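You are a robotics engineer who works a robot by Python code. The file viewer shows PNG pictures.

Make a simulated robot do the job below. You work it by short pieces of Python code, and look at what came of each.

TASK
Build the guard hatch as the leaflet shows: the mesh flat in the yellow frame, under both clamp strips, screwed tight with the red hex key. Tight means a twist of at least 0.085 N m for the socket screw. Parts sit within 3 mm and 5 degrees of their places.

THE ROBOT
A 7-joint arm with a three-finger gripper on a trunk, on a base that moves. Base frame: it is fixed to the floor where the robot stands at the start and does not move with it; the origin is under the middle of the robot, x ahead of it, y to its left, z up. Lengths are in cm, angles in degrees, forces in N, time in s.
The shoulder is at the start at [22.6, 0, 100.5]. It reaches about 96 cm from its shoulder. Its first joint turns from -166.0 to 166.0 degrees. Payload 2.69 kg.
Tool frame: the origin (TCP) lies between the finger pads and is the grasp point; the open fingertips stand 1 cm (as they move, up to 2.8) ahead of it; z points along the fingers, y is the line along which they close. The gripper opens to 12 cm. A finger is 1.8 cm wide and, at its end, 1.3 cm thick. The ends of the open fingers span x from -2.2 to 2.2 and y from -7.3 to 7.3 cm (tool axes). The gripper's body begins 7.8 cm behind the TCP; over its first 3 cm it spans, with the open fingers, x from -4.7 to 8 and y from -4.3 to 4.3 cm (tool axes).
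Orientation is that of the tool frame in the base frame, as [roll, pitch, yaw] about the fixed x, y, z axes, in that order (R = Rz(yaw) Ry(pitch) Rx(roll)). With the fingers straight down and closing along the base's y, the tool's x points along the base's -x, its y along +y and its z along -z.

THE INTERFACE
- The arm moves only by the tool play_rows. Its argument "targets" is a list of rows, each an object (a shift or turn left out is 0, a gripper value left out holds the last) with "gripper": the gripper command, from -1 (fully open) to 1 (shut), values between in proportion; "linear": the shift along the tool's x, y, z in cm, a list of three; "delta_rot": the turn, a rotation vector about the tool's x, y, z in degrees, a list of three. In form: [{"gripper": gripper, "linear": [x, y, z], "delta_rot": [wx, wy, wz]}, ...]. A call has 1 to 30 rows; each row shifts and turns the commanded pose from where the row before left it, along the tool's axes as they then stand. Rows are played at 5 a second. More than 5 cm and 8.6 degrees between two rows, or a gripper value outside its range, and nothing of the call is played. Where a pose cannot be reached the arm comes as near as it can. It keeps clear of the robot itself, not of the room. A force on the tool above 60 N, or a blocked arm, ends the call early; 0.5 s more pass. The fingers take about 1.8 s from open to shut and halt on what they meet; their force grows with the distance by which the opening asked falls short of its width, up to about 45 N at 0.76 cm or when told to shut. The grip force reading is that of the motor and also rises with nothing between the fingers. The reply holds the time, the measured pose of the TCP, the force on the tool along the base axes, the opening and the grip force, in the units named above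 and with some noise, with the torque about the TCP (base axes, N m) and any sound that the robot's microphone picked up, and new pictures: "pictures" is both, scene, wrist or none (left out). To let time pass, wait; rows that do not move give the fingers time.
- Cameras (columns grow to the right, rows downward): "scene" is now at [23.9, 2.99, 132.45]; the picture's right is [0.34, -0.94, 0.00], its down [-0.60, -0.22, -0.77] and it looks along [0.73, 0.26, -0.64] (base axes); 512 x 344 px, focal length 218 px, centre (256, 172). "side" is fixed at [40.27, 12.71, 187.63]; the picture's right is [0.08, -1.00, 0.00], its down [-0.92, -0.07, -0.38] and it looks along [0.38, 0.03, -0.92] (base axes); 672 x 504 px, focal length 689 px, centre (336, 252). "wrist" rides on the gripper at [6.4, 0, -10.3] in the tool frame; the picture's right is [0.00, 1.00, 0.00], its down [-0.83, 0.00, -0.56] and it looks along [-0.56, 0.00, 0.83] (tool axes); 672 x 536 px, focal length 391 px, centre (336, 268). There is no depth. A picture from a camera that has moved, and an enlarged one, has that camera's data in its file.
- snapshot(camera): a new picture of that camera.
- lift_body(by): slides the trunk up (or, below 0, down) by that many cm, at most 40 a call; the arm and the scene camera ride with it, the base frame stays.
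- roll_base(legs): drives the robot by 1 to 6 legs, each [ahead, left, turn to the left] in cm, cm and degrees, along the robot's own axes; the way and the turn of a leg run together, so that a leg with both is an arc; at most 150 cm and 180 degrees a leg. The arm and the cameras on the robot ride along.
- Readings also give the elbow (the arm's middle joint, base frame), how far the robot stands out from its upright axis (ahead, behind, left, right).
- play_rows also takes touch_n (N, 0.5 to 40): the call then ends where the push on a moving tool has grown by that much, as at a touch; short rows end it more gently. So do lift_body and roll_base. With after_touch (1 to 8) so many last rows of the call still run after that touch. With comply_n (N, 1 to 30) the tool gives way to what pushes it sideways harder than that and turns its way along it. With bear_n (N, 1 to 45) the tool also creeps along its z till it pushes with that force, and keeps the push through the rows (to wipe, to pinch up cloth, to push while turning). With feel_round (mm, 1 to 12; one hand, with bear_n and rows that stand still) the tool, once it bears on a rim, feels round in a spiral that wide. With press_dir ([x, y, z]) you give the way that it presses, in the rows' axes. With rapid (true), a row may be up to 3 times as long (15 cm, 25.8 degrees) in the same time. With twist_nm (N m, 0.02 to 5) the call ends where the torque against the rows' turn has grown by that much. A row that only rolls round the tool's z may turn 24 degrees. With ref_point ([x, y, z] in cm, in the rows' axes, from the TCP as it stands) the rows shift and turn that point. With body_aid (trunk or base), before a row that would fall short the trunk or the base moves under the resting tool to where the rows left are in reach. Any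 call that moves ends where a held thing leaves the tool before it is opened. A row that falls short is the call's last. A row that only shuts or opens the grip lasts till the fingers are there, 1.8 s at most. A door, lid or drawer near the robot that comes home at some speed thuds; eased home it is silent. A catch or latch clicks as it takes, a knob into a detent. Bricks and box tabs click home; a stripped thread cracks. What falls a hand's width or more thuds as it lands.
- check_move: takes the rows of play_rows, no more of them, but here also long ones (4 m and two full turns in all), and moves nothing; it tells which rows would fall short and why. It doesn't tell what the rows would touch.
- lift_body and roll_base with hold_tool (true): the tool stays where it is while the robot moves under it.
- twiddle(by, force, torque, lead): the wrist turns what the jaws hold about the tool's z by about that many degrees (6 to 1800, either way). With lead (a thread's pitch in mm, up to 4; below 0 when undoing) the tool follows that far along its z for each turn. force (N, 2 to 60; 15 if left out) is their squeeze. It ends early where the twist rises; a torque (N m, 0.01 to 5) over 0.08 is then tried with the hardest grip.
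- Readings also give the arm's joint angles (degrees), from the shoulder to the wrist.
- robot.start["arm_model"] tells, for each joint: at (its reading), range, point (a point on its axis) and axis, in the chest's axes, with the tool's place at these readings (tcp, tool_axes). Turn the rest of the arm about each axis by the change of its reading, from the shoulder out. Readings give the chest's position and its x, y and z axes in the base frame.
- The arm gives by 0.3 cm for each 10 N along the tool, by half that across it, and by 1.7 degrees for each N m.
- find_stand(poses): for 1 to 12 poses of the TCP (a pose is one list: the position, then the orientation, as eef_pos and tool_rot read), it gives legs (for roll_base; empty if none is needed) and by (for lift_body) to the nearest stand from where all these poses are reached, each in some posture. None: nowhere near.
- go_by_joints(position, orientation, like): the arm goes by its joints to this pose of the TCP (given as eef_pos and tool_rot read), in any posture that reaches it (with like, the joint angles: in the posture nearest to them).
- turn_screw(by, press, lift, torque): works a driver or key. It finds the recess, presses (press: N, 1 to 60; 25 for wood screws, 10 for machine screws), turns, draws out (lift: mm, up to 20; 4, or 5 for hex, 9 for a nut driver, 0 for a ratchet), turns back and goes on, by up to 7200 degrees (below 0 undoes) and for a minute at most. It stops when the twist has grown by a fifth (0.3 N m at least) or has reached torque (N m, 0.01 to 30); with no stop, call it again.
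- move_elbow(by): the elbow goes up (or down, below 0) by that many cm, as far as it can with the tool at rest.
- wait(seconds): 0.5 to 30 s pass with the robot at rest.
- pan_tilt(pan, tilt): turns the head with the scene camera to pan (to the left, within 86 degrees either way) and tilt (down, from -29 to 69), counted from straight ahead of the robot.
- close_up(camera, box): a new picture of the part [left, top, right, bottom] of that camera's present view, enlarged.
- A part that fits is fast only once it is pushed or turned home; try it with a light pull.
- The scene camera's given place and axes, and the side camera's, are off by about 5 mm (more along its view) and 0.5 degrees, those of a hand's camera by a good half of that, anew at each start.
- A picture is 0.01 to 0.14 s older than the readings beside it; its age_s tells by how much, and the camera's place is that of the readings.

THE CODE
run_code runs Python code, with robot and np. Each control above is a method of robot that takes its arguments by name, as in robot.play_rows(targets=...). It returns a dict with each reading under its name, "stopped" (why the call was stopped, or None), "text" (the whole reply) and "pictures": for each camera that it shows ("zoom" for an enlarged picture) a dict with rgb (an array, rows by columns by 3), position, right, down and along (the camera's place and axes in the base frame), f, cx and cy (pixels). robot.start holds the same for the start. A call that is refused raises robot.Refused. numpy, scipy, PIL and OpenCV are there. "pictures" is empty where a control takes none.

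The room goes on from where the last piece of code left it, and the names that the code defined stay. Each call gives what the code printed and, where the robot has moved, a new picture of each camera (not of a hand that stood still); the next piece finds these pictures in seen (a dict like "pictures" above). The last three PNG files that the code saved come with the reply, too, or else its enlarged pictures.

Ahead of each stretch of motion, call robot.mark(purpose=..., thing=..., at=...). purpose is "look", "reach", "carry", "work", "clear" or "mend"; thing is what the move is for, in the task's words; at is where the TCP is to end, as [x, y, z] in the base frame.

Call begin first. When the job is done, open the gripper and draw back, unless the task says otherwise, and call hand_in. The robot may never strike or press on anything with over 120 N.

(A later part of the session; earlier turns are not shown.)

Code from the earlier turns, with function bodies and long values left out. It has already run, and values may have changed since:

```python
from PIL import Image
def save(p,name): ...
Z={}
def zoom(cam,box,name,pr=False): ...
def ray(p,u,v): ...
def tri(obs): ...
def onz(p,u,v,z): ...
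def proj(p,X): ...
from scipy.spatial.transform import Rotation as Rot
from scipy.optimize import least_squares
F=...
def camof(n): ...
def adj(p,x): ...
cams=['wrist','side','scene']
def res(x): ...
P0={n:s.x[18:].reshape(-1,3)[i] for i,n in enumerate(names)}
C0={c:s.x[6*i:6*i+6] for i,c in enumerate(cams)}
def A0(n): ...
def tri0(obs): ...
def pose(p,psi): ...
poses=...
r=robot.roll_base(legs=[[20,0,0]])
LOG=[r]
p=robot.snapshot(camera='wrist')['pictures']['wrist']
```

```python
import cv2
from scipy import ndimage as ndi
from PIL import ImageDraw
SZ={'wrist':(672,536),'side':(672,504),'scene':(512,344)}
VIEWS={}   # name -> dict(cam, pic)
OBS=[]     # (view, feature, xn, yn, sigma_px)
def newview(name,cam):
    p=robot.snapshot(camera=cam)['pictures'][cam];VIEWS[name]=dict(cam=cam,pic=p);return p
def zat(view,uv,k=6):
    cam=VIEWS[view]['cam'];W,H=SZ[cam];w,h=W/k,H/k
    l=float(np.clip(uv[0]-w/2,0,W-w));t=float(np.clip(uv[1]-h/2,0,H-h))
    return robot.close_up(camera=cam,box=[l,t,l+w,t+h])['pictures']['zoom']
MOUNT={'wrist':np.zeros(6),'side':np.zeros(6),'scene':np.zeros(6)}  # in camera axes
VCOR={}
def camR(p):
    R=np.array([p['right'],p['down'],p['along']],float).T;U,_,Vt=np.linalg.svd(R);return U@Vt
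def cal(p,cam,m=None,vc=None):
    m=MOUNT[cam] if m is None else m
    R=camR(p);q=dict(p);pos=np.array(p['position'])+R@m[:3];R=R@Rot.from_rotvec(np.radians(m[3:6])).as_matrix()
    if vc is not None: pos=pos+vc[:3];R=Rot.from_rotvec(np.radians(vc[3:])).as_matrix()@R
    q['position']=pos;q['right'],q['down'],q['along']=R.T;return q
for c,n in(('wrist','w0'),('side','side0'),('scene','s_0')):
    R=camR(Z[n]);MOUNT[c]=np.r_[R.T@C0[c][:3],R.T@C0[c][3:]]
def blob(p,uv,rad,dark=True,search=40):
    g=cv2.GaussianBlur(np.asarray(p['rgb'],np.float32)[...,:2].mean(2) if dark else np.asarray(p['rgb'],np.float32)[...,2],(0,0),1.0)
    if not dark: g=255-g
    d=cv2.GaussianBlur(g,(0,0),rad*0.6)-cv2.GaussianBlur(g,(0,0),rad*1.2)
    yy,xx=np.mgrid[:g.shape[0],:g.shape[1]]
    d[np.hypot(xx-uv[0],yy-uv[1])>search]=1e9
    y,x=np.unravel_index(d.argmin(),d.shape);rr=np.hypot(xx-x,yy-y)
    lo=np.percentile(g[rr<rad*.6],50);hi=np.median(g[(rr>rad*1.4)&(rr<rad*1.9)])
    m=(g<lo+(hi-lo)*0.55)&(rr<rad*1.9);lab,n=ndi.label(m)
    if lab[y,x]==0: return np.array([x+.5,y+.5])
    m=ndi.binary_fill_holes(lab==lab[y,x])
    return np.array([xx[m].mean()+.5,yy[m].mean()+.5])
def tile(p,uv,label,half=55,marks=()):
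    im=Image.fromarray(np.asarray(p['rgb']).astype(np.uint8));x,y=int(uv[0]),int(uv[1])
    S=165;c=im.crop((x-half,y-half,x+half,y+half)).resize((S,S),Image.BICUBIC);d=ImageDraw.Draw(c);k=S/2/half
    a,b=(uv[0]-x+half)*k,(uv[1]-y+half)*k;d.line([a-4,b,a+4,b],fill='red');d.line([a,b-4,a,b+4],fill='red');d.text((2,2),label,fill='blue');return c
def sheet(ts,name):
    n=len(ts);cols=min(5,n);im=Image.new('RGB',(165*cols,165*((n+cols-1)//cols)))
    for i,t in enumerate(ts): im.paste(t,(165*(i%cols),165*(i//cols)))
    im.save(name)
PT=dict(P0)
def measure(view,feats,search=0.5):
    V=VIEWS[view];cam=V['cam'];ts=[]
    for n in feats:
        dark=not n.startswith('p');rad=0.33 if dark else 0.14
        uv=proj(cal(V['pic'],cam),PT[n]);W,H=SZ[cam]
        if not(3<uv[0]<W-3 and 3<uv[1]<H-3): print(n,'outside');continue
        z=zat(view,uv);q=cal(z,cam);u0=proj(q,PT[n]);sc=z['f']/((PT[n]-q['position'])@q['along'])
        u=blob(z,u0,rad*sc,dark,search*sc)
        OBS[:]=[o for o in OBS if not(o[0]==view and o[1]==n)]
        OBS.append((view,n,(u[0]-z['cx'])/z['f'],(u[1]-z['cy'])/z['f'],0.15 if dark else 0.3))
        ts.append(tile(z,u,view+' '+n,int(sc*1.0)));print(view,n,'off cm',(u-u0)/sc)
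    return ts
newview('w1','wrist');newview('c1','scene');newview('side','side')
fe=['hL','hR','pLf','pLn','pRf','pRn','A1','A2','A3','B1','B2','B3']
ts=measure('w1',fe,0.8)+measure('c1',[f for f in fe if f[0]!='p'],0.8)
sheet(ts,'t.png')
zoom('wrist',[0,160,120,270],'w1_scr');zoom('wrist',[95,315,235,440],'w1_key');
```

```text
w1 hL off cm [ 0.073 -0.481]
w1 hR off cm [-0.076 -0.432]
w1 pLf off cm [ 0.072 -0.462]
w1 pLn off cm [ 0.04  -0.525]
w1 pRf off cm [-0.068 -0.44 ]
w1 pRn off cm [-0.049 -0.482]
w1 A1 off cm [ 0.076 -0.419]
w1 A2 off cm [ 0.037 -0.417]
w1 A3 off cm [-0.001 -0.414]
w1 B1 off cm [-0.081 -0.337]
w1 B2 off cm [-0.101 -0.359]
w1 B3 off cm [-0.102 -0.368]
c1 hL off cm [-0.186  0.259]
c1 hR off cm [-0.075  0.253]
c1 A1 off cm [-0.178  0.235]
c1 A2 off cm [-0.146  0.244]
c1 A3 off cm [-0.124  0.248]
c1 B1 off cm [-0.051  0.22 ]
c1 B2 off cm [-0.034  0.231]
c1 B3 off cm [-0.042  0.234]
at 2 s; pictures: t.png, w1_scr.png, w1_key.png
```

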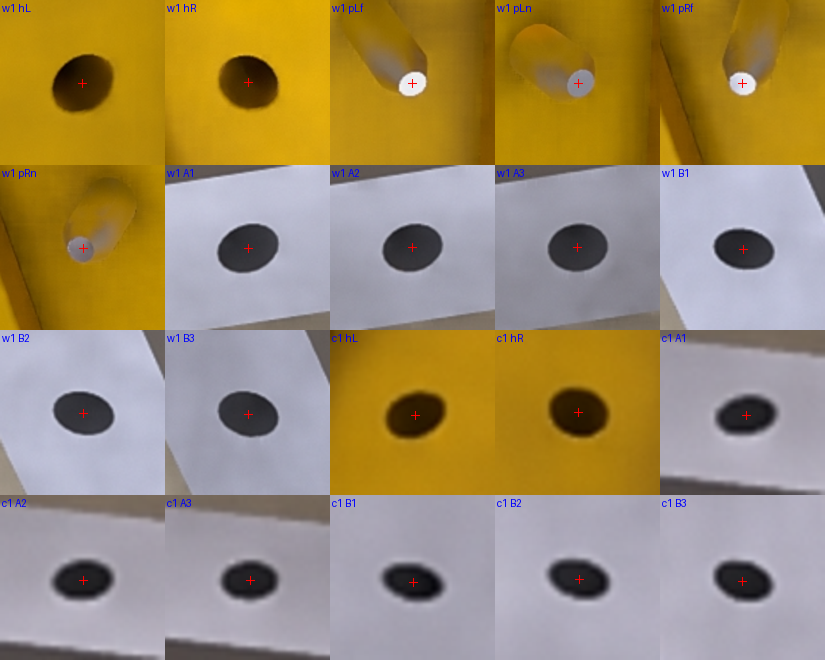

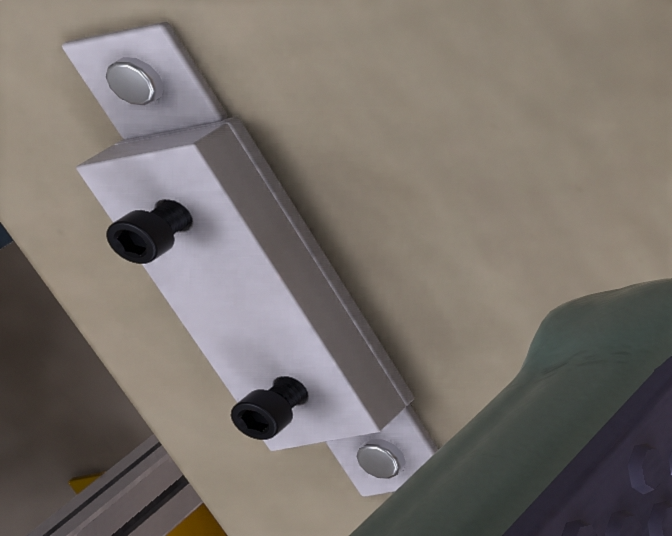

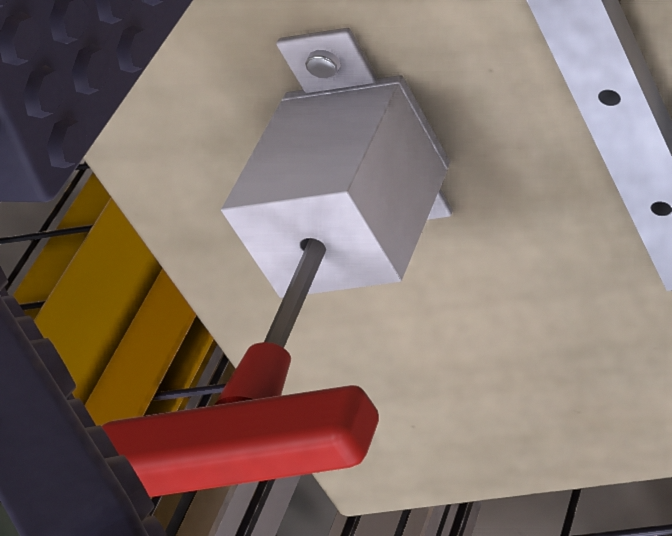

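```python
VIEWS['w0']=dict(cam='wrist',pic=Z['w0']);VIEWS['c0']=dict(cam='scene',pic=Z['s_0'])
def addobs(view,n,im,u,v,sig=0.3):
    z=Z[im] if isinstance(im,str) else im
    OBS[:]=[o for o in OBS if not(o[0]==view and o[1]==n)]
    OBS.append((view,n,(u+.5-z['cx'])/z['f'],(v+.5-z['cy'])/z['f'],sig))
for n,ob in F.items():
    for im,u,v in ob: addobs({'wrist':'w0','scene':'c0','side':'side'}[camof(im)],n,im,u,v,0.25 if camof(im)!='scene' else 0.15)
addobs('w1','sN','w1_scr',132,242);addobs('w1','sF','w1_scr',253,421);addobs('w1','sbN','w1_scr',130,83);addobs('w1','kb','w1_key',321,67);addobs('w1','khole','w1_key',313,246);addobs('w1','sFh','w1_scr',290,390)
GROUPS=[['hL','hR'],['pLf','pLn','pRf','pRn'],['cLf','cLn','cRf','cRn'],['A1','A2','A3','B1','B2','B3'],['sF','sN']]
EXTRA=[]
def bundle(pr=True):
    from collections import Counter
    cnt=Counter(o[1] for o in OBS);names=[n for n in cnt if cnt[n]>1];vs=[v for v in VIEWS if any(o[0]==v for o in OBS)]
    ni={n:i for i,n in enumerate(names)};nv=len(vs)
    by={v:[o for o in OBS if o[0]==v and o[1] in ni] for v in vs}
    idx={v:[ni[o[1]] for o in by[v]] for v in vs};dat={v:np.array([o[2:] for o in by[v]]).reshape(-1,3) for v in vs}
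    def res(x,det=False):
        M={c:x[6*i:6*i+6] for i,c in enumerate(cams)};vc=x[18:18+6*nv].reshape(-1,6);X=x[18+6*nv:].reshape(-1,3);r=[];D={}
        for j,v in enumerate(vs):
            V=VIEWS[v];q=cal(V['pic'],V['cam'],M[V['cam']],vc[j]);d=X[idx[v]]-q['position'];z=d@q['along']
            e=(np.stack([d@q['right']/z,d@q['down']/z],1)-dat[v][:,:2])*q['f']/dat[v][:,2:3];r.append(e.ravel());D[v]=e
            r.append(vc[j]/np.array(V.get('sig',[.06,.06,.06,.06,.06,.06])))
        r+=[M['wrist']/[.25,.25,.35,.3,.3,.3],M['side']/[.5,.5,.8,.5,.5,.5],M['scene']/[.5,.5,.8,.5,.5,.5]]
        for g in GROUPS:
            zz=X[[ni[k] for k in g if k in ni],2];r.append((zz-zz.mean())/0.015)
        for fn in EXTRA: r.append(np.atleast_1d(fn(M,{n:X[i] for n,i in ni.items()})))
        return D if det else np.concatenate(r)
    x0=np.r_[np.concatenate([MOUNT[c] for c in cams]),np.concatenate([VCOR.get(v,np.zeros(6)) for v in vs]),np.concatenate([PT[n] for n in names])]
    s=least_squares(res,x0,loss='soft_l1',f_scale=2.0);sd=np.sqrt(np.diag(np.linalg.inv(s.jac.T@s.jac)))
    for i,c in enumerate(cams): MOUNT[c]=s.x[6*i:6*i+6]
    for j,v in enumerate(vs): VCOR[v]=s.x[18+6*j:24+6*j]
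    SD={}
    for n,i in ni.items(): PT[n]=s.x[18+6*nv+3*i:][:3];SD[n]=sd[18+6*nv+3*i:][:3]
    if pr:
        for i,c in enumerate(cams): print(c,MOUNT[c],'+-',sd[6*i:6*i+6])
        D=res(s.x,True)
        for v in vs: print(v,VCOR[v],'rms',round(float(np.sqrt((D[v]**2).mean())),2),[by[v][i][1] for i in np.where(np.abs(D[v]).max(1)>3)[0]])
    return SD
SD=bundle()
for n in fe+['sF','sN','khole']: print(n,PT[n],SD[n])
print(np.linalg.norm(PT['hL']-PT['hR']))
zoom('scene',[75,165,195,250],'s1_mesh');zoom('wrist',[530,0,672,200],'w1_mesh');
```

```text
wrist [-0.102  0.038 -0.258  0.069  0.216  0.089] +- [0.219 0.214 0.332 0.131 0.14  0.155]
side [-0.176  0.169  0.671  0.075  0.142  0.1  ] +- [0.318 0.333 0.394 0.205 0.191 0.179]
scene [-0.149 -0.023  1.112 -0.091  0.243 -0.305] +- [0.236 0.244 0.334 0.146 0.166 0.135]
w1 [ 0.038  0.002  0.012  0.021  0.006 -0.01 ] rms 0.48 []
c1 [-0.016  0.    -0.001  0.007  0.009 -0.005] rms 0.11 []
side [-0.001  0.002 -0.004 -0.001 -0.001 -0.002] rms 0.42 []
w0 [-0.04  -0.008 -0.005 -0.012 -0.003  0.012] rms 0.38 []
c0 [ 0.02   0.003 -0.002 -0.013 -0.01   0.005] rms 0.71 []
hL [73.24  30.149 86.312] [0.312 0.267 0.35 ]
hR [77.741  6.83  86.311] [0.319 0.261 0.35 ]
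pLf [78.232 31.124 88.019] [0.322 0.272 0.345]
pLn [68.258 29.176 88.02 ] [0.301 0.259 0.344]
pRf [82.744  7.784 88.02 ] [0.33  0.266 0.345]
pRn [72.751  5.869 88.021] [0.306 0.257 0.344]
A1 [87.169 30.897 85.727] [0.345 0.285 0.358]
A2 [88.146 25.917 85.727] [0.346 0.279 0.359]
A3 [89.125 20.94  85.726] [0.348 0.276 0.359]
B1 [101.942   2.379  85.726] [0.399 0.299 0.359]
B2 [96.955  1.419 85.724] [0.379 0.293 0.359]
B3 [91.962  0.459 85.726] [0.36  0.286 0.358]
sF [ 81.626 -14.875  87.648] [0.34  0.294 0.347]
sN [ 77.317 -15.679  87.646] [0.329 0.293 0.347]
khole [99.179 -6.908 89.701] [0.388 0.304 0.358]
23.749300638963298
at 2 s; pictures: s1_mesh.png, w1_mesh.png
```

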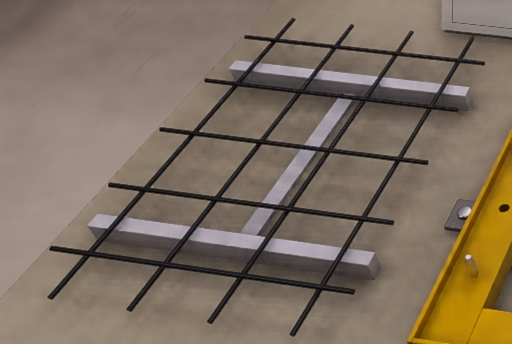

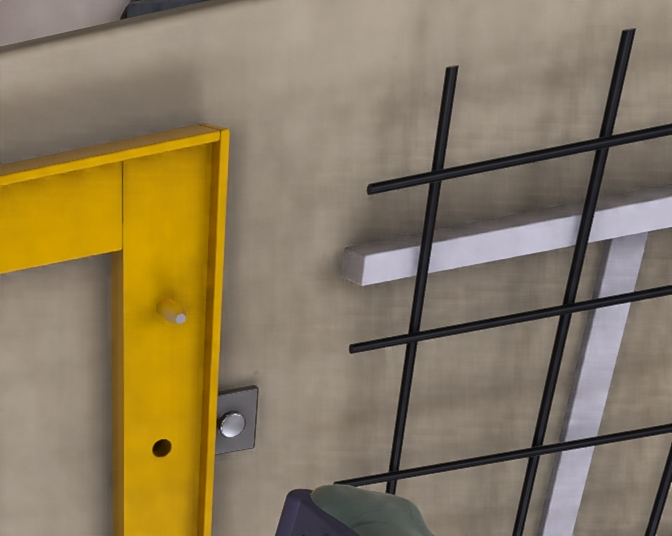

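```python
for n,u,v in [('m_l0n',50,297),('m_l1n',129,309),('m_l2n',210,322),('m_l3n',292,335),('m_l3f',472,37),('m_l2f',412,31),('m_c0r',484,63.5),('m_c1r',457,110),('m_c2r',428,162),('m_c3r',393.5,223),('m_c4r',354,292),('m_c0l',245,36.5),('m_c1l',205,80),('m_c2l',160,129),('m_c3l',109,184),('m_c4l',50,248)]: addobs('c1',n,'s1_mesh',u,v,0.25)
for n,u,v in [('m_l3n',452,66),('m_l2n',629,29),('m_c4r',368,189),('m_c3r',350,349),('cLn',229,129),('bL',233,425)]: addobs('w1',n,'w1_mesh',u,v,0.4)
SD=bundle(False)
for n in PT:
    if n[0] in 'mc': print(n,PT[n])
mc=np.mean([PT['m_c%d%s'%(i,s)] for i in range(5) for s in 'lr'],0);d=np.mean([PT['m_c%dl'%i]-PT['m_c%dr'%i] for i in range(5)],0);print(mc,np.degrees(np.arctan2(d[1],d[0])),np.linalg.norm(d))
d=PT['hL']-PT['hR'];print((PT['hL']+PT['hR'])/2,np.degrees(np.arctan2(d[1],d[0])))
zoom('wrist',[40,190,230,370],'wf_a');zoom('wrist',[470,165,672,400],'wf_b');zoom('scene',[160,100,300,190],'s1_f');
```

```text
cLf [83.086 33.731 86.954]
cLn [62.891 29.805 86.952]
cRf [88.188  7.062 86.954]
cRn [68.006  3.216 86.955]
m_l0n [58.41  51.405 86.437]
m_l1n [59.361 46.392 86.464]
m_l2n [60.28  41.388 86.48 ]
m_l3n [61.23  36.385 86.512]
m_l3f [87.042 41.451 86.44 ]
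m_l2f [86.029 46.362 86.575]
m_c0r [84.512 38.648 86.785]
m_c1r [79.492 37.684 86.774]
m_c2r [74.566 36.717 86.769]
m_c3r [69.555 35.718 86.81 ]
m_c4r [64.563 34.75  86.815]
m_c0l [80.86  58.065 86.68 ]
m_c1l [75.856 57.068 86.703]
m_c2l [70.839 56.081 86.719]
m_c3l [65.839 55.092 86.762]
m_c4l [60.843 54.117 86.762]
[72.693 46.394 86.758] 100.78007659751758 19.72930142052368
[75.52  18.441 86.297] 100.90818271481047
at 2 s; pictures: wf_a.png, wf_b.png, s1_f.png
```

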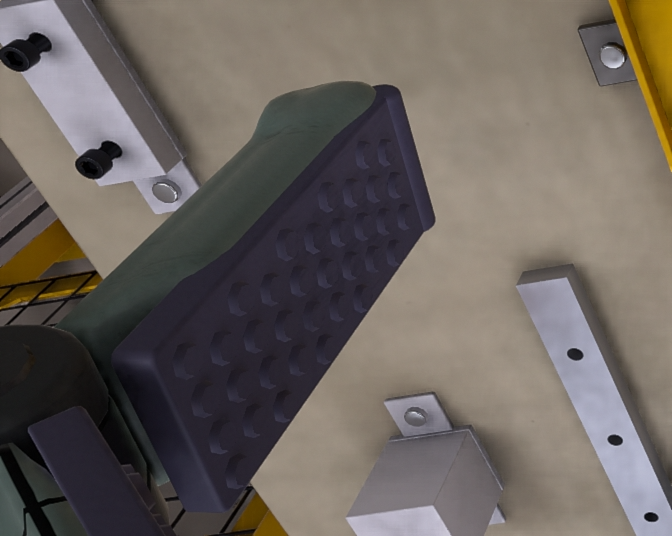

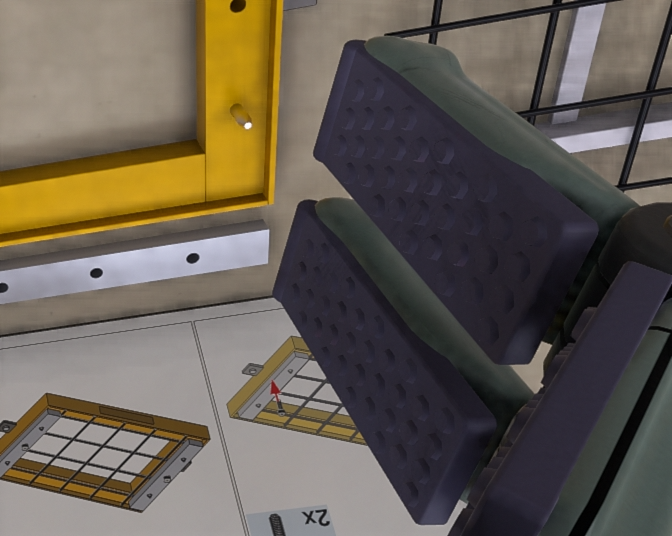

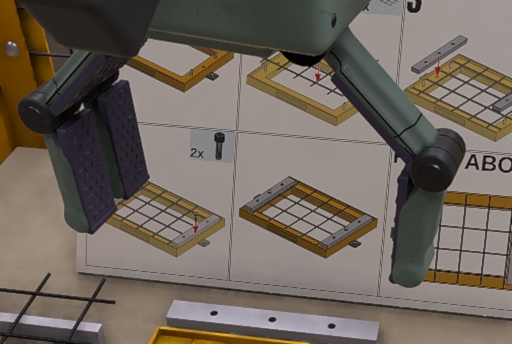

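```python
sa=0.5566;ca=np.sqrt(1-sa*sa)
def toolcam(z,m=None):
    q=dict(z);q['position']=np.array([6.4,0,-10.3]);q['right']=np.array([0,1.,0]);q['down']=np.array([-ca,0,-sa]);q['along']=np.array([-sa,0,ca]);return cal(q,'wrist',m)
def onplane(q,u,v,ax,val):
    o,d=ray(q,u+.5,v+.5);return o+d*(val-o[ax])/d[ax]
m=np.r_[0,0,0,MOUNT['wrist'][3:]]
for im,y,pts in(('wf_a',-6,[(398,86),(437,228),(156,353),(224,513)]),('wf_b',6,[(346,40),(313,158),(580,228),(502,364),(301,200),(272,299),(478,425),(420,524)])):
    for u,v in pts: print(im,u,v,onplane(toolcam(Z[im],m),u,v,1,y))
print(VIEWS['w1']['pic']['down'].tolist(),VIEWS['w1']['pic']['right'].tolist())
```

```text
wf_a 398 86 [ 0.469 -6.     1.543]
wf_a 437 228 [-1.431 -6.     1.511]
wf_a 156 353 [ 0.606 -6.    -3.306]
wf_a 224 513 [-1.077 -6.    -3.393]
wf_b 346 40 [1.881 6.    1.166]
wf_b 313 158 [0.082 6.    1.136]
wf_b 580 228 [ 2.056  6.    -3.721]
wf_b 502 364 [ 0.356  6.    -3.617]
wf_b 301 200 [-0.635  6.     1.132]
wf_b 272 299 [-2.528  6.     1.143]
wf_b 478 425 [-0.426  6.    -3.69 ]
wf_b 420 524 [-2.149  6.    -3.582]
[0.8304, 0.0025, 0.5571] [-0.0034, 1.0, 0.0007]
at 2 s; pictures: none, as the robot has not moved
```

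```python
EXTRA[:]=[lambda M,X:(M['wrist'][:3]-[-.10,-.13,-.45])/[.03,.07,.2]]
SD=bundle()
mc=np.mean([PT['m_c%d%s'%(i,s)] for i in range(5) for s in 'lr'],0);print(mc,PT['hL'],PT['hR'])
def Rpsi(psi): return Rot.from_euler('xyz',[180,0,180+psi],degrees=True)
def meas(r): return np.array(r['eef_pos'],float),Rot.from_euler('xyz',r['tool_rot'],degrees=True)
def g_of(w): return float(np.clip(1-w/6,-1,1))
def U(a): return np.array([np.cos(np.radians(a)),np.sin(np.radians(a)),0])
CMD=dict(p=np.array([66.58,15.54,113.62]),R=Rpsi(0.08),w=12.0)
def rows_from(poses,ws=None,p0=None,R0=None):
    p=CMD['p'] if p0 is None else p0;R=CMD['R'] if R0 is None else R0;rows=[]
    for i,(q,Q) in enumerate(poses):
        row=dict(linear=[float(x) for x in R.inv().apply(q-p)],delta_rot=[float(x) for x in (R.inv()*Q).as_rotvec(degrees=True)])
        if ws is not None and ws[i] is not None: row['gripper']=g_of(ws[i])
        rows.append(row);p,R=q,Q
    return rows
def plan(pts,R1=None,w1=None,vmax=4.0,rmax=8.0,rot=(0,1),grip=(0,1),nmin=2,smooth=3):
    """flowing path from the commanded pose by control points (corners rounded); turn and grip change on the way"""
    P=np.array([CMD['p']]+[np.array(x,float) for x in pts])
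    for _ in range(smooth):
        if len(P)<3: break
        Q=[P[0]]
        for i in range(len(P)-1):
            if i>0: Q.append(.75*P[i]+.25*P[i+1])
            if i<len(P)-2: Q.append(.25*P[i]+.75*P[i+1])
        P=np.array(Q+[P[-1]])
    s=np.r_[0,np.cumsum(np.linalg.norm(np.diff(P,axis=0),axis=1))]+np.arange(len(P))*1e-9
    R0=CMD['R'];R1=R0 if R1 is None else R1;rv=(R1*R0.inv()).as_rotvec()
    for n in range(nmin,31):
        t=(np.arange(n)+.5)/n;v=np.minimum(1,np.minimum(t,1-t)/.25+.12);f=np.cumsum(v)/v.sum()
        fr=np.clip((f-rot[0])/(rot[1]-rot[0]),0,1)
        if np.diff(np.r_[0,f]).max()*s[-1]<=vmax and np.diff(np.r_[0,fr]).max()*np.degrees(np.linalg.norm(rv))<=rmax: break
    poses=[(np.array([np.interp(a*s[-1],s,P[:,k]) for k in range(3)]),Rot.from_rotvec(rv*b)*R0) for a,b in zip(f,fr)]
    ws=None if w1 is None else [w1 if a>=grip[0] else None for a in f]
    return poses,ws
def show(r):
    p,R=meas(r)
    print('t',r['time_s'],'stop',r['stopped'],'| pos',p,'rot',r['tool_rot'],'err',p-CMD['p'],(R*CMD['R'].inv()).as_rotvec(degrees=True),'| F',r['ft_force'],'T',r['wrist_torque'],'| w',r['gripper_width'],r['gripper_force'],'| q',r['joint angles'],'trunk',r['trunk travel left (down, up)'][1])
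    ex={k:v for k,v in r.items() if k not in robot.start}
    if ex: print('   ',ex)
def run(poses,ws=None,**kw):
    r=robot.play_rows(targets=rows_from(poses,ws),**kw);LOG.append(r)
    CMD['p'],CMD['R']=poses[-1]
    if ws is not None and any(w is not None for w in ws): CMD['w']=[w for w in ws if w is not None][-1]
    show(r)
    if r['stopped'] or 'bear_n' in kw or 'comply_n' in kw: CMD['p'],CMD['R']=meas(r)
    return r
G=mc+2.54*U(10.8);G[2]=mc[2]-0.3-0.7+2.75;print(G)
pl=plan([G+[-1,-3,18],G+[0,0,8]],Rpsi(10.8),7.0)
print(len(pl[0]),robot.check_move(targets=rows_from(*pl))['text'])
```

```text
wrist [-0.1   -0.114 -0.398  0.059  0.162  0.1  ] +- [0.03  0.067 0.176 0.123 0.132 0.151]
side [-0.182  0.302  0.526  0.059  0.165  0.114] +- [0.273 0.297 0.295 0.195 0.178 0.175]
scene [-0.234  0.035  0.913 -0.123  0.296 -0.293] +- [0.122 0.141 0.191 0.138 0.154 0.132]
w1 [ 0.038 -0.     0.007  0.01  -0.    -0.007] rms 0.48 []
c1 [-0.017  0.011 -0.001 -0.008  0.009 -0.009] rms 0.37 []
side [-0.003  0.002 -0.004 -0.001 -0.001 -0.002] rms 0.45 []
w0 [-0.036 -0.006  0.    -0.003  0.003  0.008] rms 0.39 []
c0 [ 0.019 -0.007 -0.002  0.002 -0.009  0.008] rms 0.74 []
[72.467 46.391 86.81 ] [73.048 30.103 86.349] [77.542  6.784 86.349]
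[74.962 46.866 88.56 ]
13 every row is in reach
at 2 s; pictures: scene, wrist, side
```

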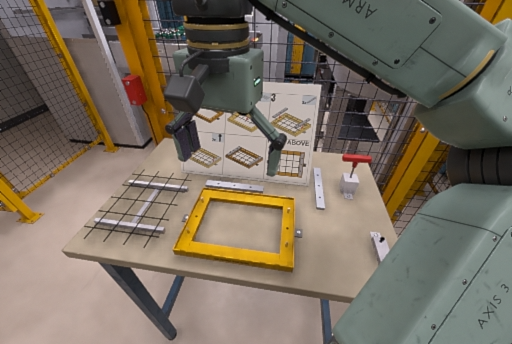

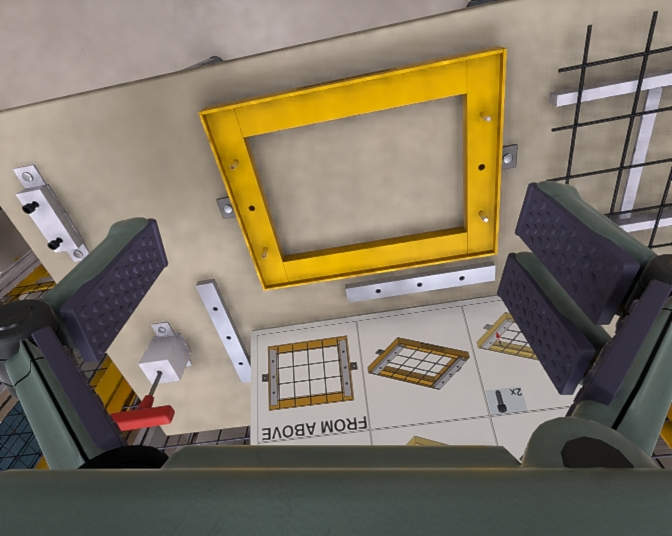

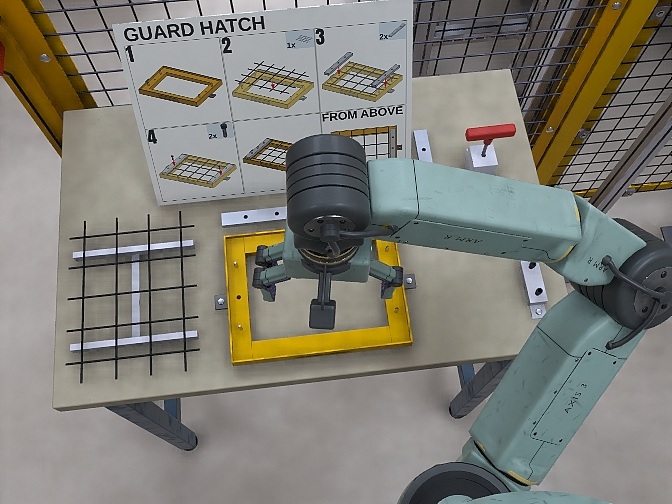

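```python
robot.mark(purpose='reach',thing='mesh',at=G.tolist())
r=run(*plan([G+[-1,-3,15],G+[0,0,4.5]],Rpsi(10.8),7.0))
p=newview('w2','wrist');print({a:b for a,b in p.items() if a!='rgb'})
def toolfromcam(p):
    Rc=camR(p);Rt=Rc@np.array([[0,1.,0],[-ca,0,-sa],[-sa,0,ca]]);return np.array(p['position'])-Rt@[6.4,0,-10.3],Rot.from_matrix(Rt)
a,b=toolfromcam(p);print(a,b.as_euler('xyz',degrees=True))
```

```text
t 4.9 stop None | pos [75.01 46.95 93.06] rot [-180.0, 0.1, -169.3] err [0.048 0.084 0.   ] [ 0.019 -0.098 -0.1  ] | F [-0.2, -0.4, -0.6] T [0.02, 0.01, 0.05] | w 7.02 0.0 | q [-13.0, 106.5, -85.2, 80.3, -74.6, 97.3, -95.9] trunk 3.1
    {"joints allow a turn about the tool's z of": [270.0, -70.0]}
{'position': array([ 68.67,  45.63, 103.24]), 'right': array([-0.192,  0.981, -0.001]), 'down': array([0.815, 0.16 , 0.557]), 'along': array([ 0.547,  0.106, -0.83 ]), 'f': 391.1, 'cx': 336.0, 'cy': 268.0, 'age_s': 0.024}
[74.962 46.851 92.946] [-179.941    0.05  -168.925]
at 5 s; pictures: scene, wrist, side
```

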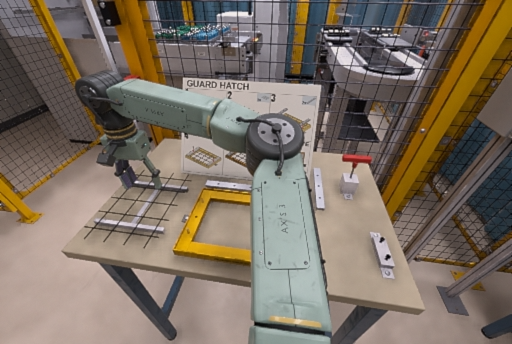

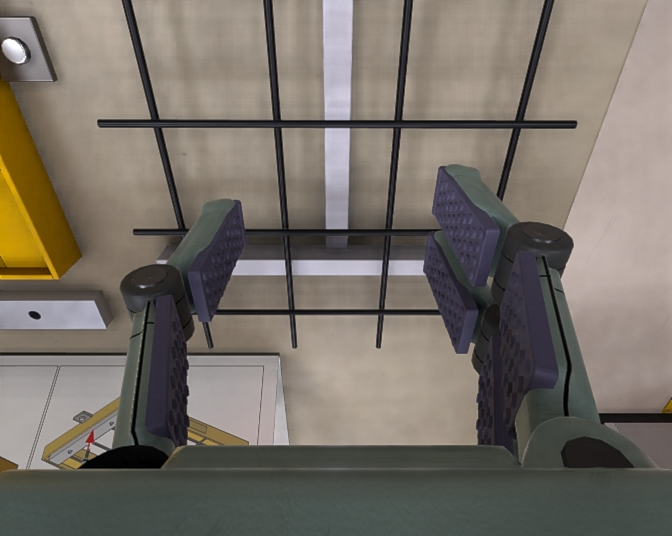

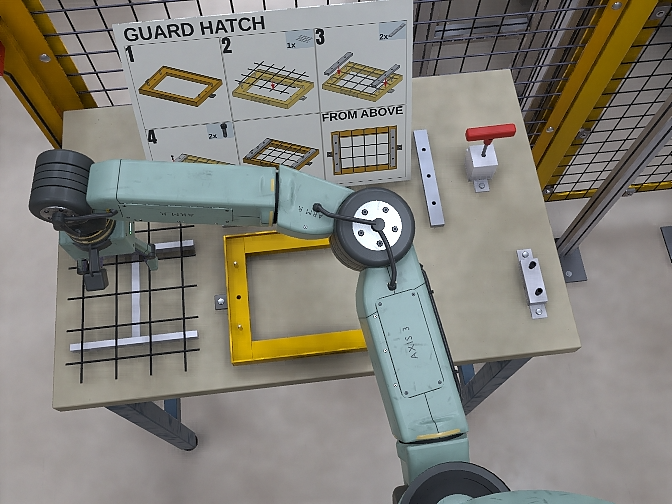

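```python
PITCH=5.08
def meshlines():
    L=[(np.array([-13.15,y*PITCH,0]),np.array([13.15,y*PITCH,0])) for y in(-1.5,-.5,.5,1.5)]
    return L+[(np.array([x*PITCH,-9.87,.29]),np.array([x*PITCH,9.87,.29])) for x in(-2,-1,0,1,2)]
def fitmesh(q,x0,name='m.png',free=(0,1,2,3,4,5),sr=(14,5,3)):
    """x=[xyz, rx, ry, yaw]"""
    rgb=np.asarray(q['rgb']);g=rgb[...,:2].astype(np.float32).mean(2);H,W=g.shape;x=np.array(x0,float);free=list(free)
    T=lambda x,P:Rot.from_euler('xyz',x[3:],degrees=True).apply(P)+x[:3]
    for S in sr:
        pts=[]
        for a,b in meshlines():
            for t in np.linspace(.02,.98,90):
                P=a+(b-a)*t;X=T(x,P);dz=(X-q['position'])@q['along']
                if dz<3: continue
                u=proj(q,X);d=proj(q,T(x,P+(b-a)*.01))-u;d/=np.linalg.norm(d);n=np.array([-d[1],d[0]]);hw=.15*q['f']/dz
                if not(12<u[0]<W-12 and 12<u[1]<H-12): continue
                s=np.arange(-S-2.5*hw,S+2.5*hw,.25);v=ndi.map_coordinates(g,[u[1]-.5+s*n[1],u[0]-.5+s*n[0]],order=1,mode='nearest')
                vv=ndi.uniform_filter1d(v,int(hw*6)+1);vv[np.abs(s)>S]=999;i=vv.argmin();lo=vv[i];hi=min(v[:3].mean(),v[-3:].mean())
                if lo>65 or hi<lo+45: continue
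                th=lo+.6*(hi-lo);l=i;r_=i
                while l>0 and v[l]<th:l-=1
                while r_<len(v)-1 and v[r_]<th:r_+=1
                if not(1.3*hw<s[r_]-s[l]<3.3*hw+1): continue
                pts.append((P,u+n*(s[l]+s[r_])/2,n))
        P=np.array([p[0] for p in pts]);Uu=np.array([p[1] for p in pts]);N=np.array([p[2] for p in pts])
        def f(y):
            xx=x.copy();xx[free]=y;return ((proj(q,T(xx,P))-Uu)*N).sum(1)
        s=least_squares(f,x[free],loss='soft_l1',f_scale=.3);x[free]=s.x
    im=Image.fromarray(rgb.astype(np.uint8));d=ImageDraw.Draw(im)
    for u in Uu: d.point(tuple(u),fill='red')
    for a,b in meshlines():
        for e in(a,b):
            u=proj(q,T(x,e));d.ellipse([u[0]-2,u[1]-2,u[0]+2,u[1]+2],outline='lime')
    im.save(name);print('mesh',x,'n',len(P),'rms',np.sqrt(np.mean(s.fun**2)).round(2));return x
xm=fitmesh(cal(VIEWS['w2']['pic'],'wrist'),[72.467,46.391,86.52,0,0,10.8])
xm=fitmesh(cal(VIEWS['w2']['pic'],'wrist'),[72.467,46.391,86.52,0,0,10.8],free=(0,1,2,5))
zoom('wrist',[130,180,310,330],'wf2_a');zoom('wrist',[370,150,600,360],'wf2_b');
```

```text
mesh [72.346 46.359 86.43  -0.     0.09  10.926] n 301 rms 0.11
mesh [72.347 46.359 86.422  0.     0.    10.927] n 301 rms 0.13
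at 5 s; pictures: m.png, wf2_a.png, wf2_b.png
```

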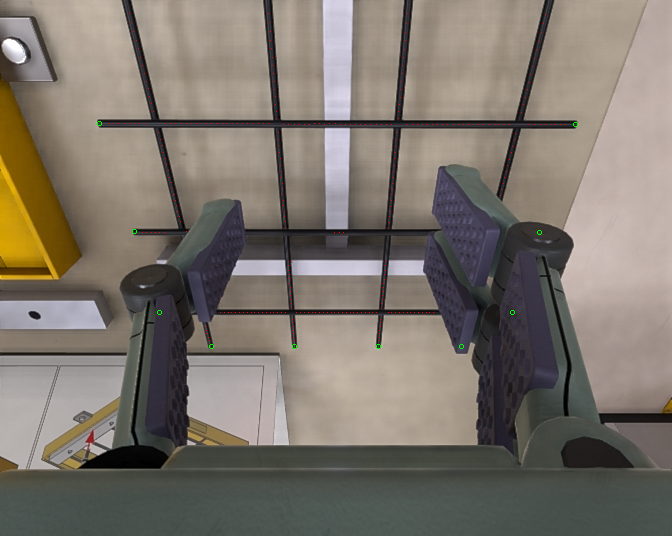

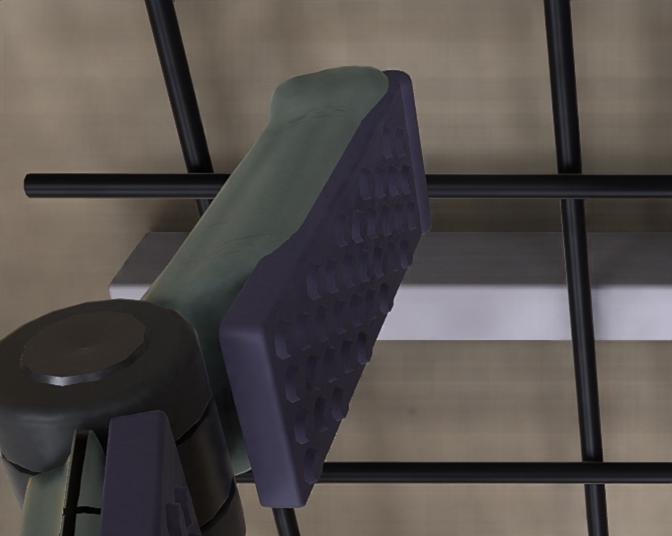

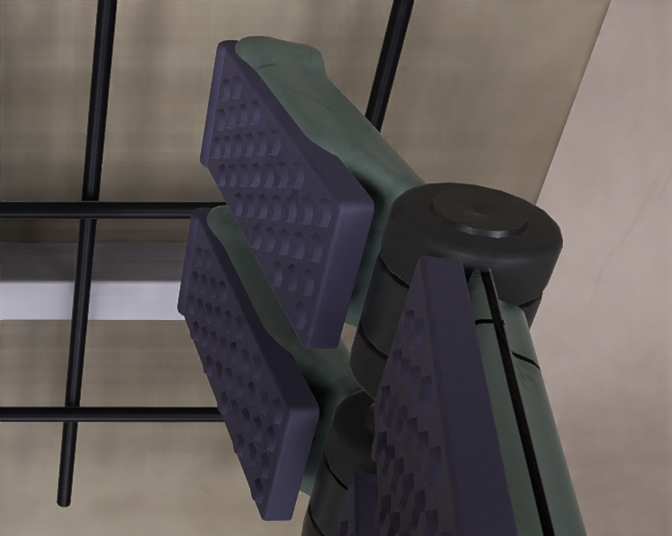

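```python
for im,y,pts in(('wf2_a',-3.51,[(409,70),(430,234),(264,337),(304,507)]),('wf2_b',3.51,[(218,41),(200,164),(341,202),(303,348),(193,208),(177,312),(288,405),(263,520)])):
    for u,v in pts: print(im,u,v,onplane(toolcam(Z[im]),u,v,1,y))
q=cal(VIEWS['w2']['pic'],'wrist');Rm=Rot.from_euler('z',xm[5],degrees=True)
def inframe(q,o,R):
    q=dict(q);q['position']=R.inv().apply(q['position']-o)
    for k in('right','down','along'): q[k]=R.inv().apply(q[k])
    return q
print('tool in mesh frame',Rm.inv().apply(np.array(r['eef_pos'])-xm[:3]),Rm.inv().apply(CMD['p']-xm[:3]),Rm.inv().apply(a-xm[:3]))
for im,y,pts in(('wf2_a',-3.51,[(409,70),(430,234),(264,337),(304,507)]),('wf2_b',3.51,[(218,41),(200,164),(341,202),(303,348),(193,208),(177,312),(288,405),(263,520)])):
    for u,v in pts: print(im,u,v,onplane(inframe(cal(Z[im],'wrist'),xm[:3],Rm),u,v,1,y-0.01))
```

```text
wf2_a 409 70 [ 0.904 -3.51   2.587]
wf2_a 430 234 [-0.949 -3.51   2.465]
wf2_a 264 337 [ 1.088 -3.51  -2.428]
wf2_a 304 507 [-0.507 -3.51  -2.427]
wf2_b 218 41 [2.119 3.51  2.639]
wf2_b 200 164 [0.292 3.51  2.615]
wf2_b 341 202 [ 2.328  3.51  -2.364]
wf2_b 303 348 [ 0.599  3.51  -2.303]
wf2_b 193 208 [-0.445  3.51   2.636]
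wf2_b 177 312 [-2.351  3.51   2.659]
wf2_b 288 405 [-0.187  3.51  -2.271]
wf2_b 263 520 [-1.86  3.51 -2.34]
tool in mesh frame [2.727 0.076 6.638] [2.664 0.003 6.637] [ 2.661 -0.013  6.523]
wf2_a 409 70 [ 1.755 -3.52   3.969]
wf2_a 430 234 [ 3.615 -3.52   4.073]
wf2_a 264 337 [ 1.575 -3.52   8.961]
wf2_a 304 507 [ 3.177 -3.52   8.952]
wf2_b 218 41 [0.548 3.5   3.839]
wf2_b 200 164 [2.372 3.5   3.883]
wf2_b 341 202 [0.329 3.5   8.868]
wf2_b 303 348 [2.054 3.5   8.818]
wf2_b 193 208 [3.107 3.5   3.869]
wf2_b 177 312 [5.003 3.5   3.866]
wf2_b 288 405 [2.836 3.5   8.792]
wf2_b 263 520 [4.499 3.5   8.872]
at 5 s; pictures: none, as the robot has not moved
```

```python
G=CMD['p']-0.17*U(10.9)+[0,0,-4.55]
r=run(*plan([G+[0,0,2.2],G],Rpsi(10.85),vmax=1.2),touch_n=6)
p=newview('w3','wrist');xm2=fitmesh(cal(p,'wrist'),xm,'m0.png');a,b=toolfromcam(p);print(a-CMD['p'],b.as_euler('xyz',degrees=True))
def grip(w,**kw): return run([(CMD['p'],CMD['R'])],[w],**kw)
if not r['stopped'] and np.abs(xm2[:2]-xm[:2]).max()<0.25:
    r=grip(4.85)
    p=newview('w4','wrist');xm3=fitmesh(cal(p,'wrist'),xm);a,b=toolfromcam(p);print(a-CMD['p'],b.as_euler('xyz',degrees=True))
```

```text
t 7.1 stop None | pos [74.98 46.8  88.44] rot [-180.0, 0.1, -169.3] err [ 0.185 -0.034 -0.07 ] [ 0.019 -0.098 -0.15 ] | F [-0.9, 0.1, -0.1] T [0.01, 0.0, -0.02] | w 7.02 0.1 | q [-12.3, 103.3, -87.8, 83.4, -77.2, 93.7, -94.5] trunk 3.1
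    {"joints allow a turn about the tool's z of": [270.0, -70.0]}
mesh [72.323 46.488 86.507  0.022 -0.057 10.99 ] n 278 rms 0.1
[ 0.03   0.137 -0.045] [-179.988    0.133 -168.927]
t 8.3 stop None | pos [75.03 46.84 88.62] rot [-180.0, 0.2, -169.3] err [0.235 0.006 0.11 ] [ 0.037 -0.196 -0.15 ] | F [0.2, 0.4, 0.1] T [0.06, -0.01, 0.02] | w 5.42 26.6 | q [-12.3, 103.3, -87.7, 83.4, -77.2, 93.7, -94.5] trunk 3.1
    {'mean force': [0.11, -0.16, 0.24], "joints allow a turn about the tool's z of": [270.0, -70.0]}
mesh [72.459 46.358 86.55   0.005 -0.014 10.865] n 267 rms 0.16
[0.163 0.028 0.11 ] [-179.984    0.084 -168.993]
at 8 s; pictures: scene, wrist, side, m0.png, m.png
```

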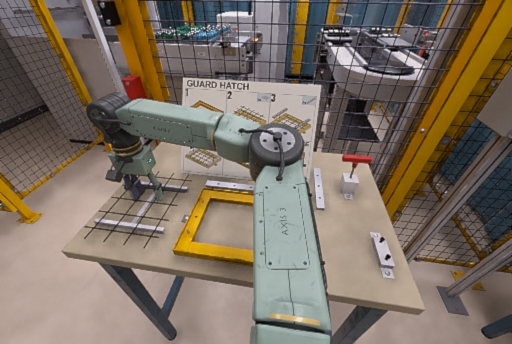

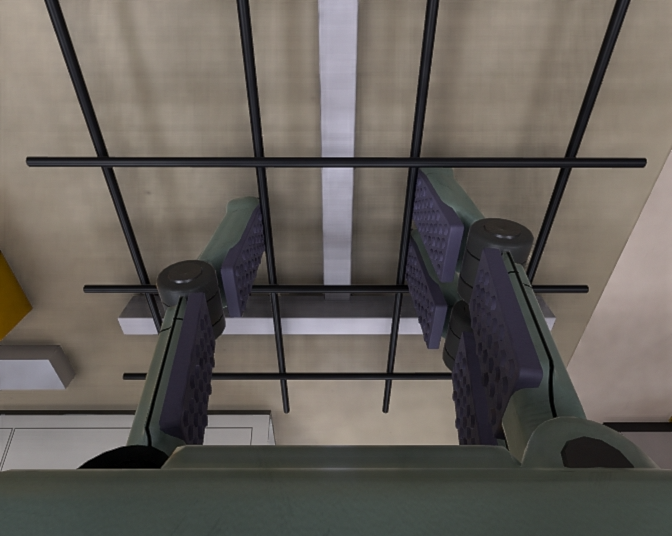

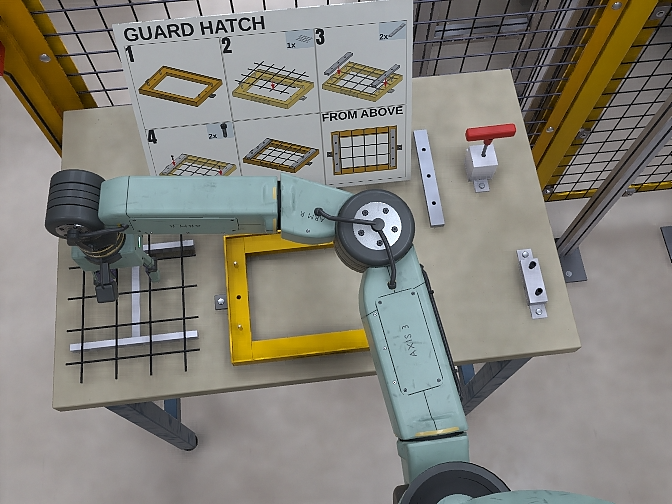

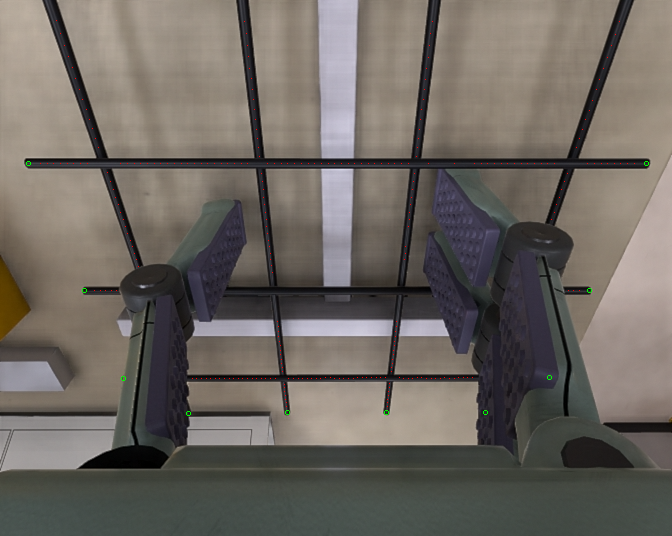

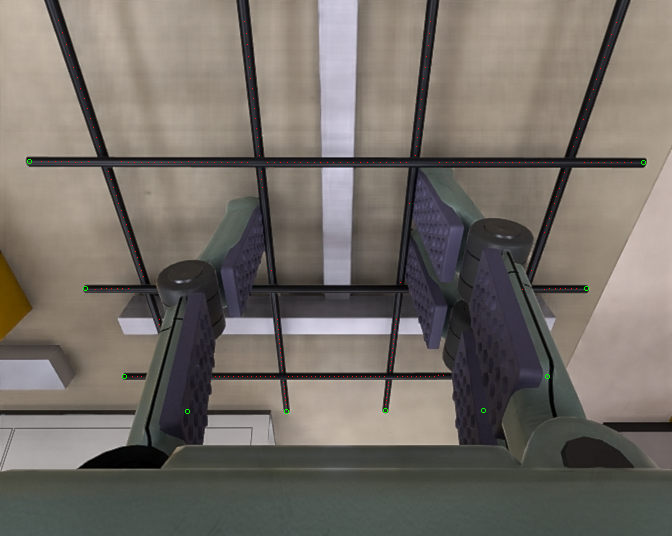

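```python
fc=(PT['hL']+PT['hR'])/2
T=fc+2.52*U(-79.1);T[2]=G[2]
robot.mark(purpose='carry',thing='mesh',at=T.tolist())
pl=plan([G+[0,0,5],G+[-1,-5,6.5],T+[-1,4,6],T+[0,0,5],T+[0,0,2.6]],Rpsi(-79.1),vmax=3,rot=(.08,.92))
print(len(pl[0]),robot.check_move(targets=rows_from(*pl))['text'])
r=run(*pl)
p=newview('w5','wrist');xm5=fitmesh(cal(p,'wrist'),[fc[0],fc[1],86.5+2.6,0,0,-79.1]);a,b=toolfromcam(p);print(a-CMD['p'],b.as_euler('xyz',degrees=True))
```

```text
17 every row is in reach
t 12.3 stop None | pos [75.85 15.92 91.09] rot [179.8, -0.1, 100.8] err [ 0.078 -0.049 -0.02 ] [ 0.136 -0.178 -0.1  ] | F [0.3, -0.2, -1.2] T [-0.04, -0.01, -0.01] | w 5.42 26.1 | q [41.2, 109.0, -76.0, 124.2, -66.7, 90.2, -15.5] trunk 3.1
    {"joints allow a turn about the tool's z of": [190.0, -160.0]}
mesh [ 75.259  18.316  88.982   0.344  -0.047 -79.059] n 274 rms 0.37
[-0.012 -0.165 -0.076] [179.738  -0.147 101.064]
at 12 s; pictures: scene, wrist, side, m.png
```

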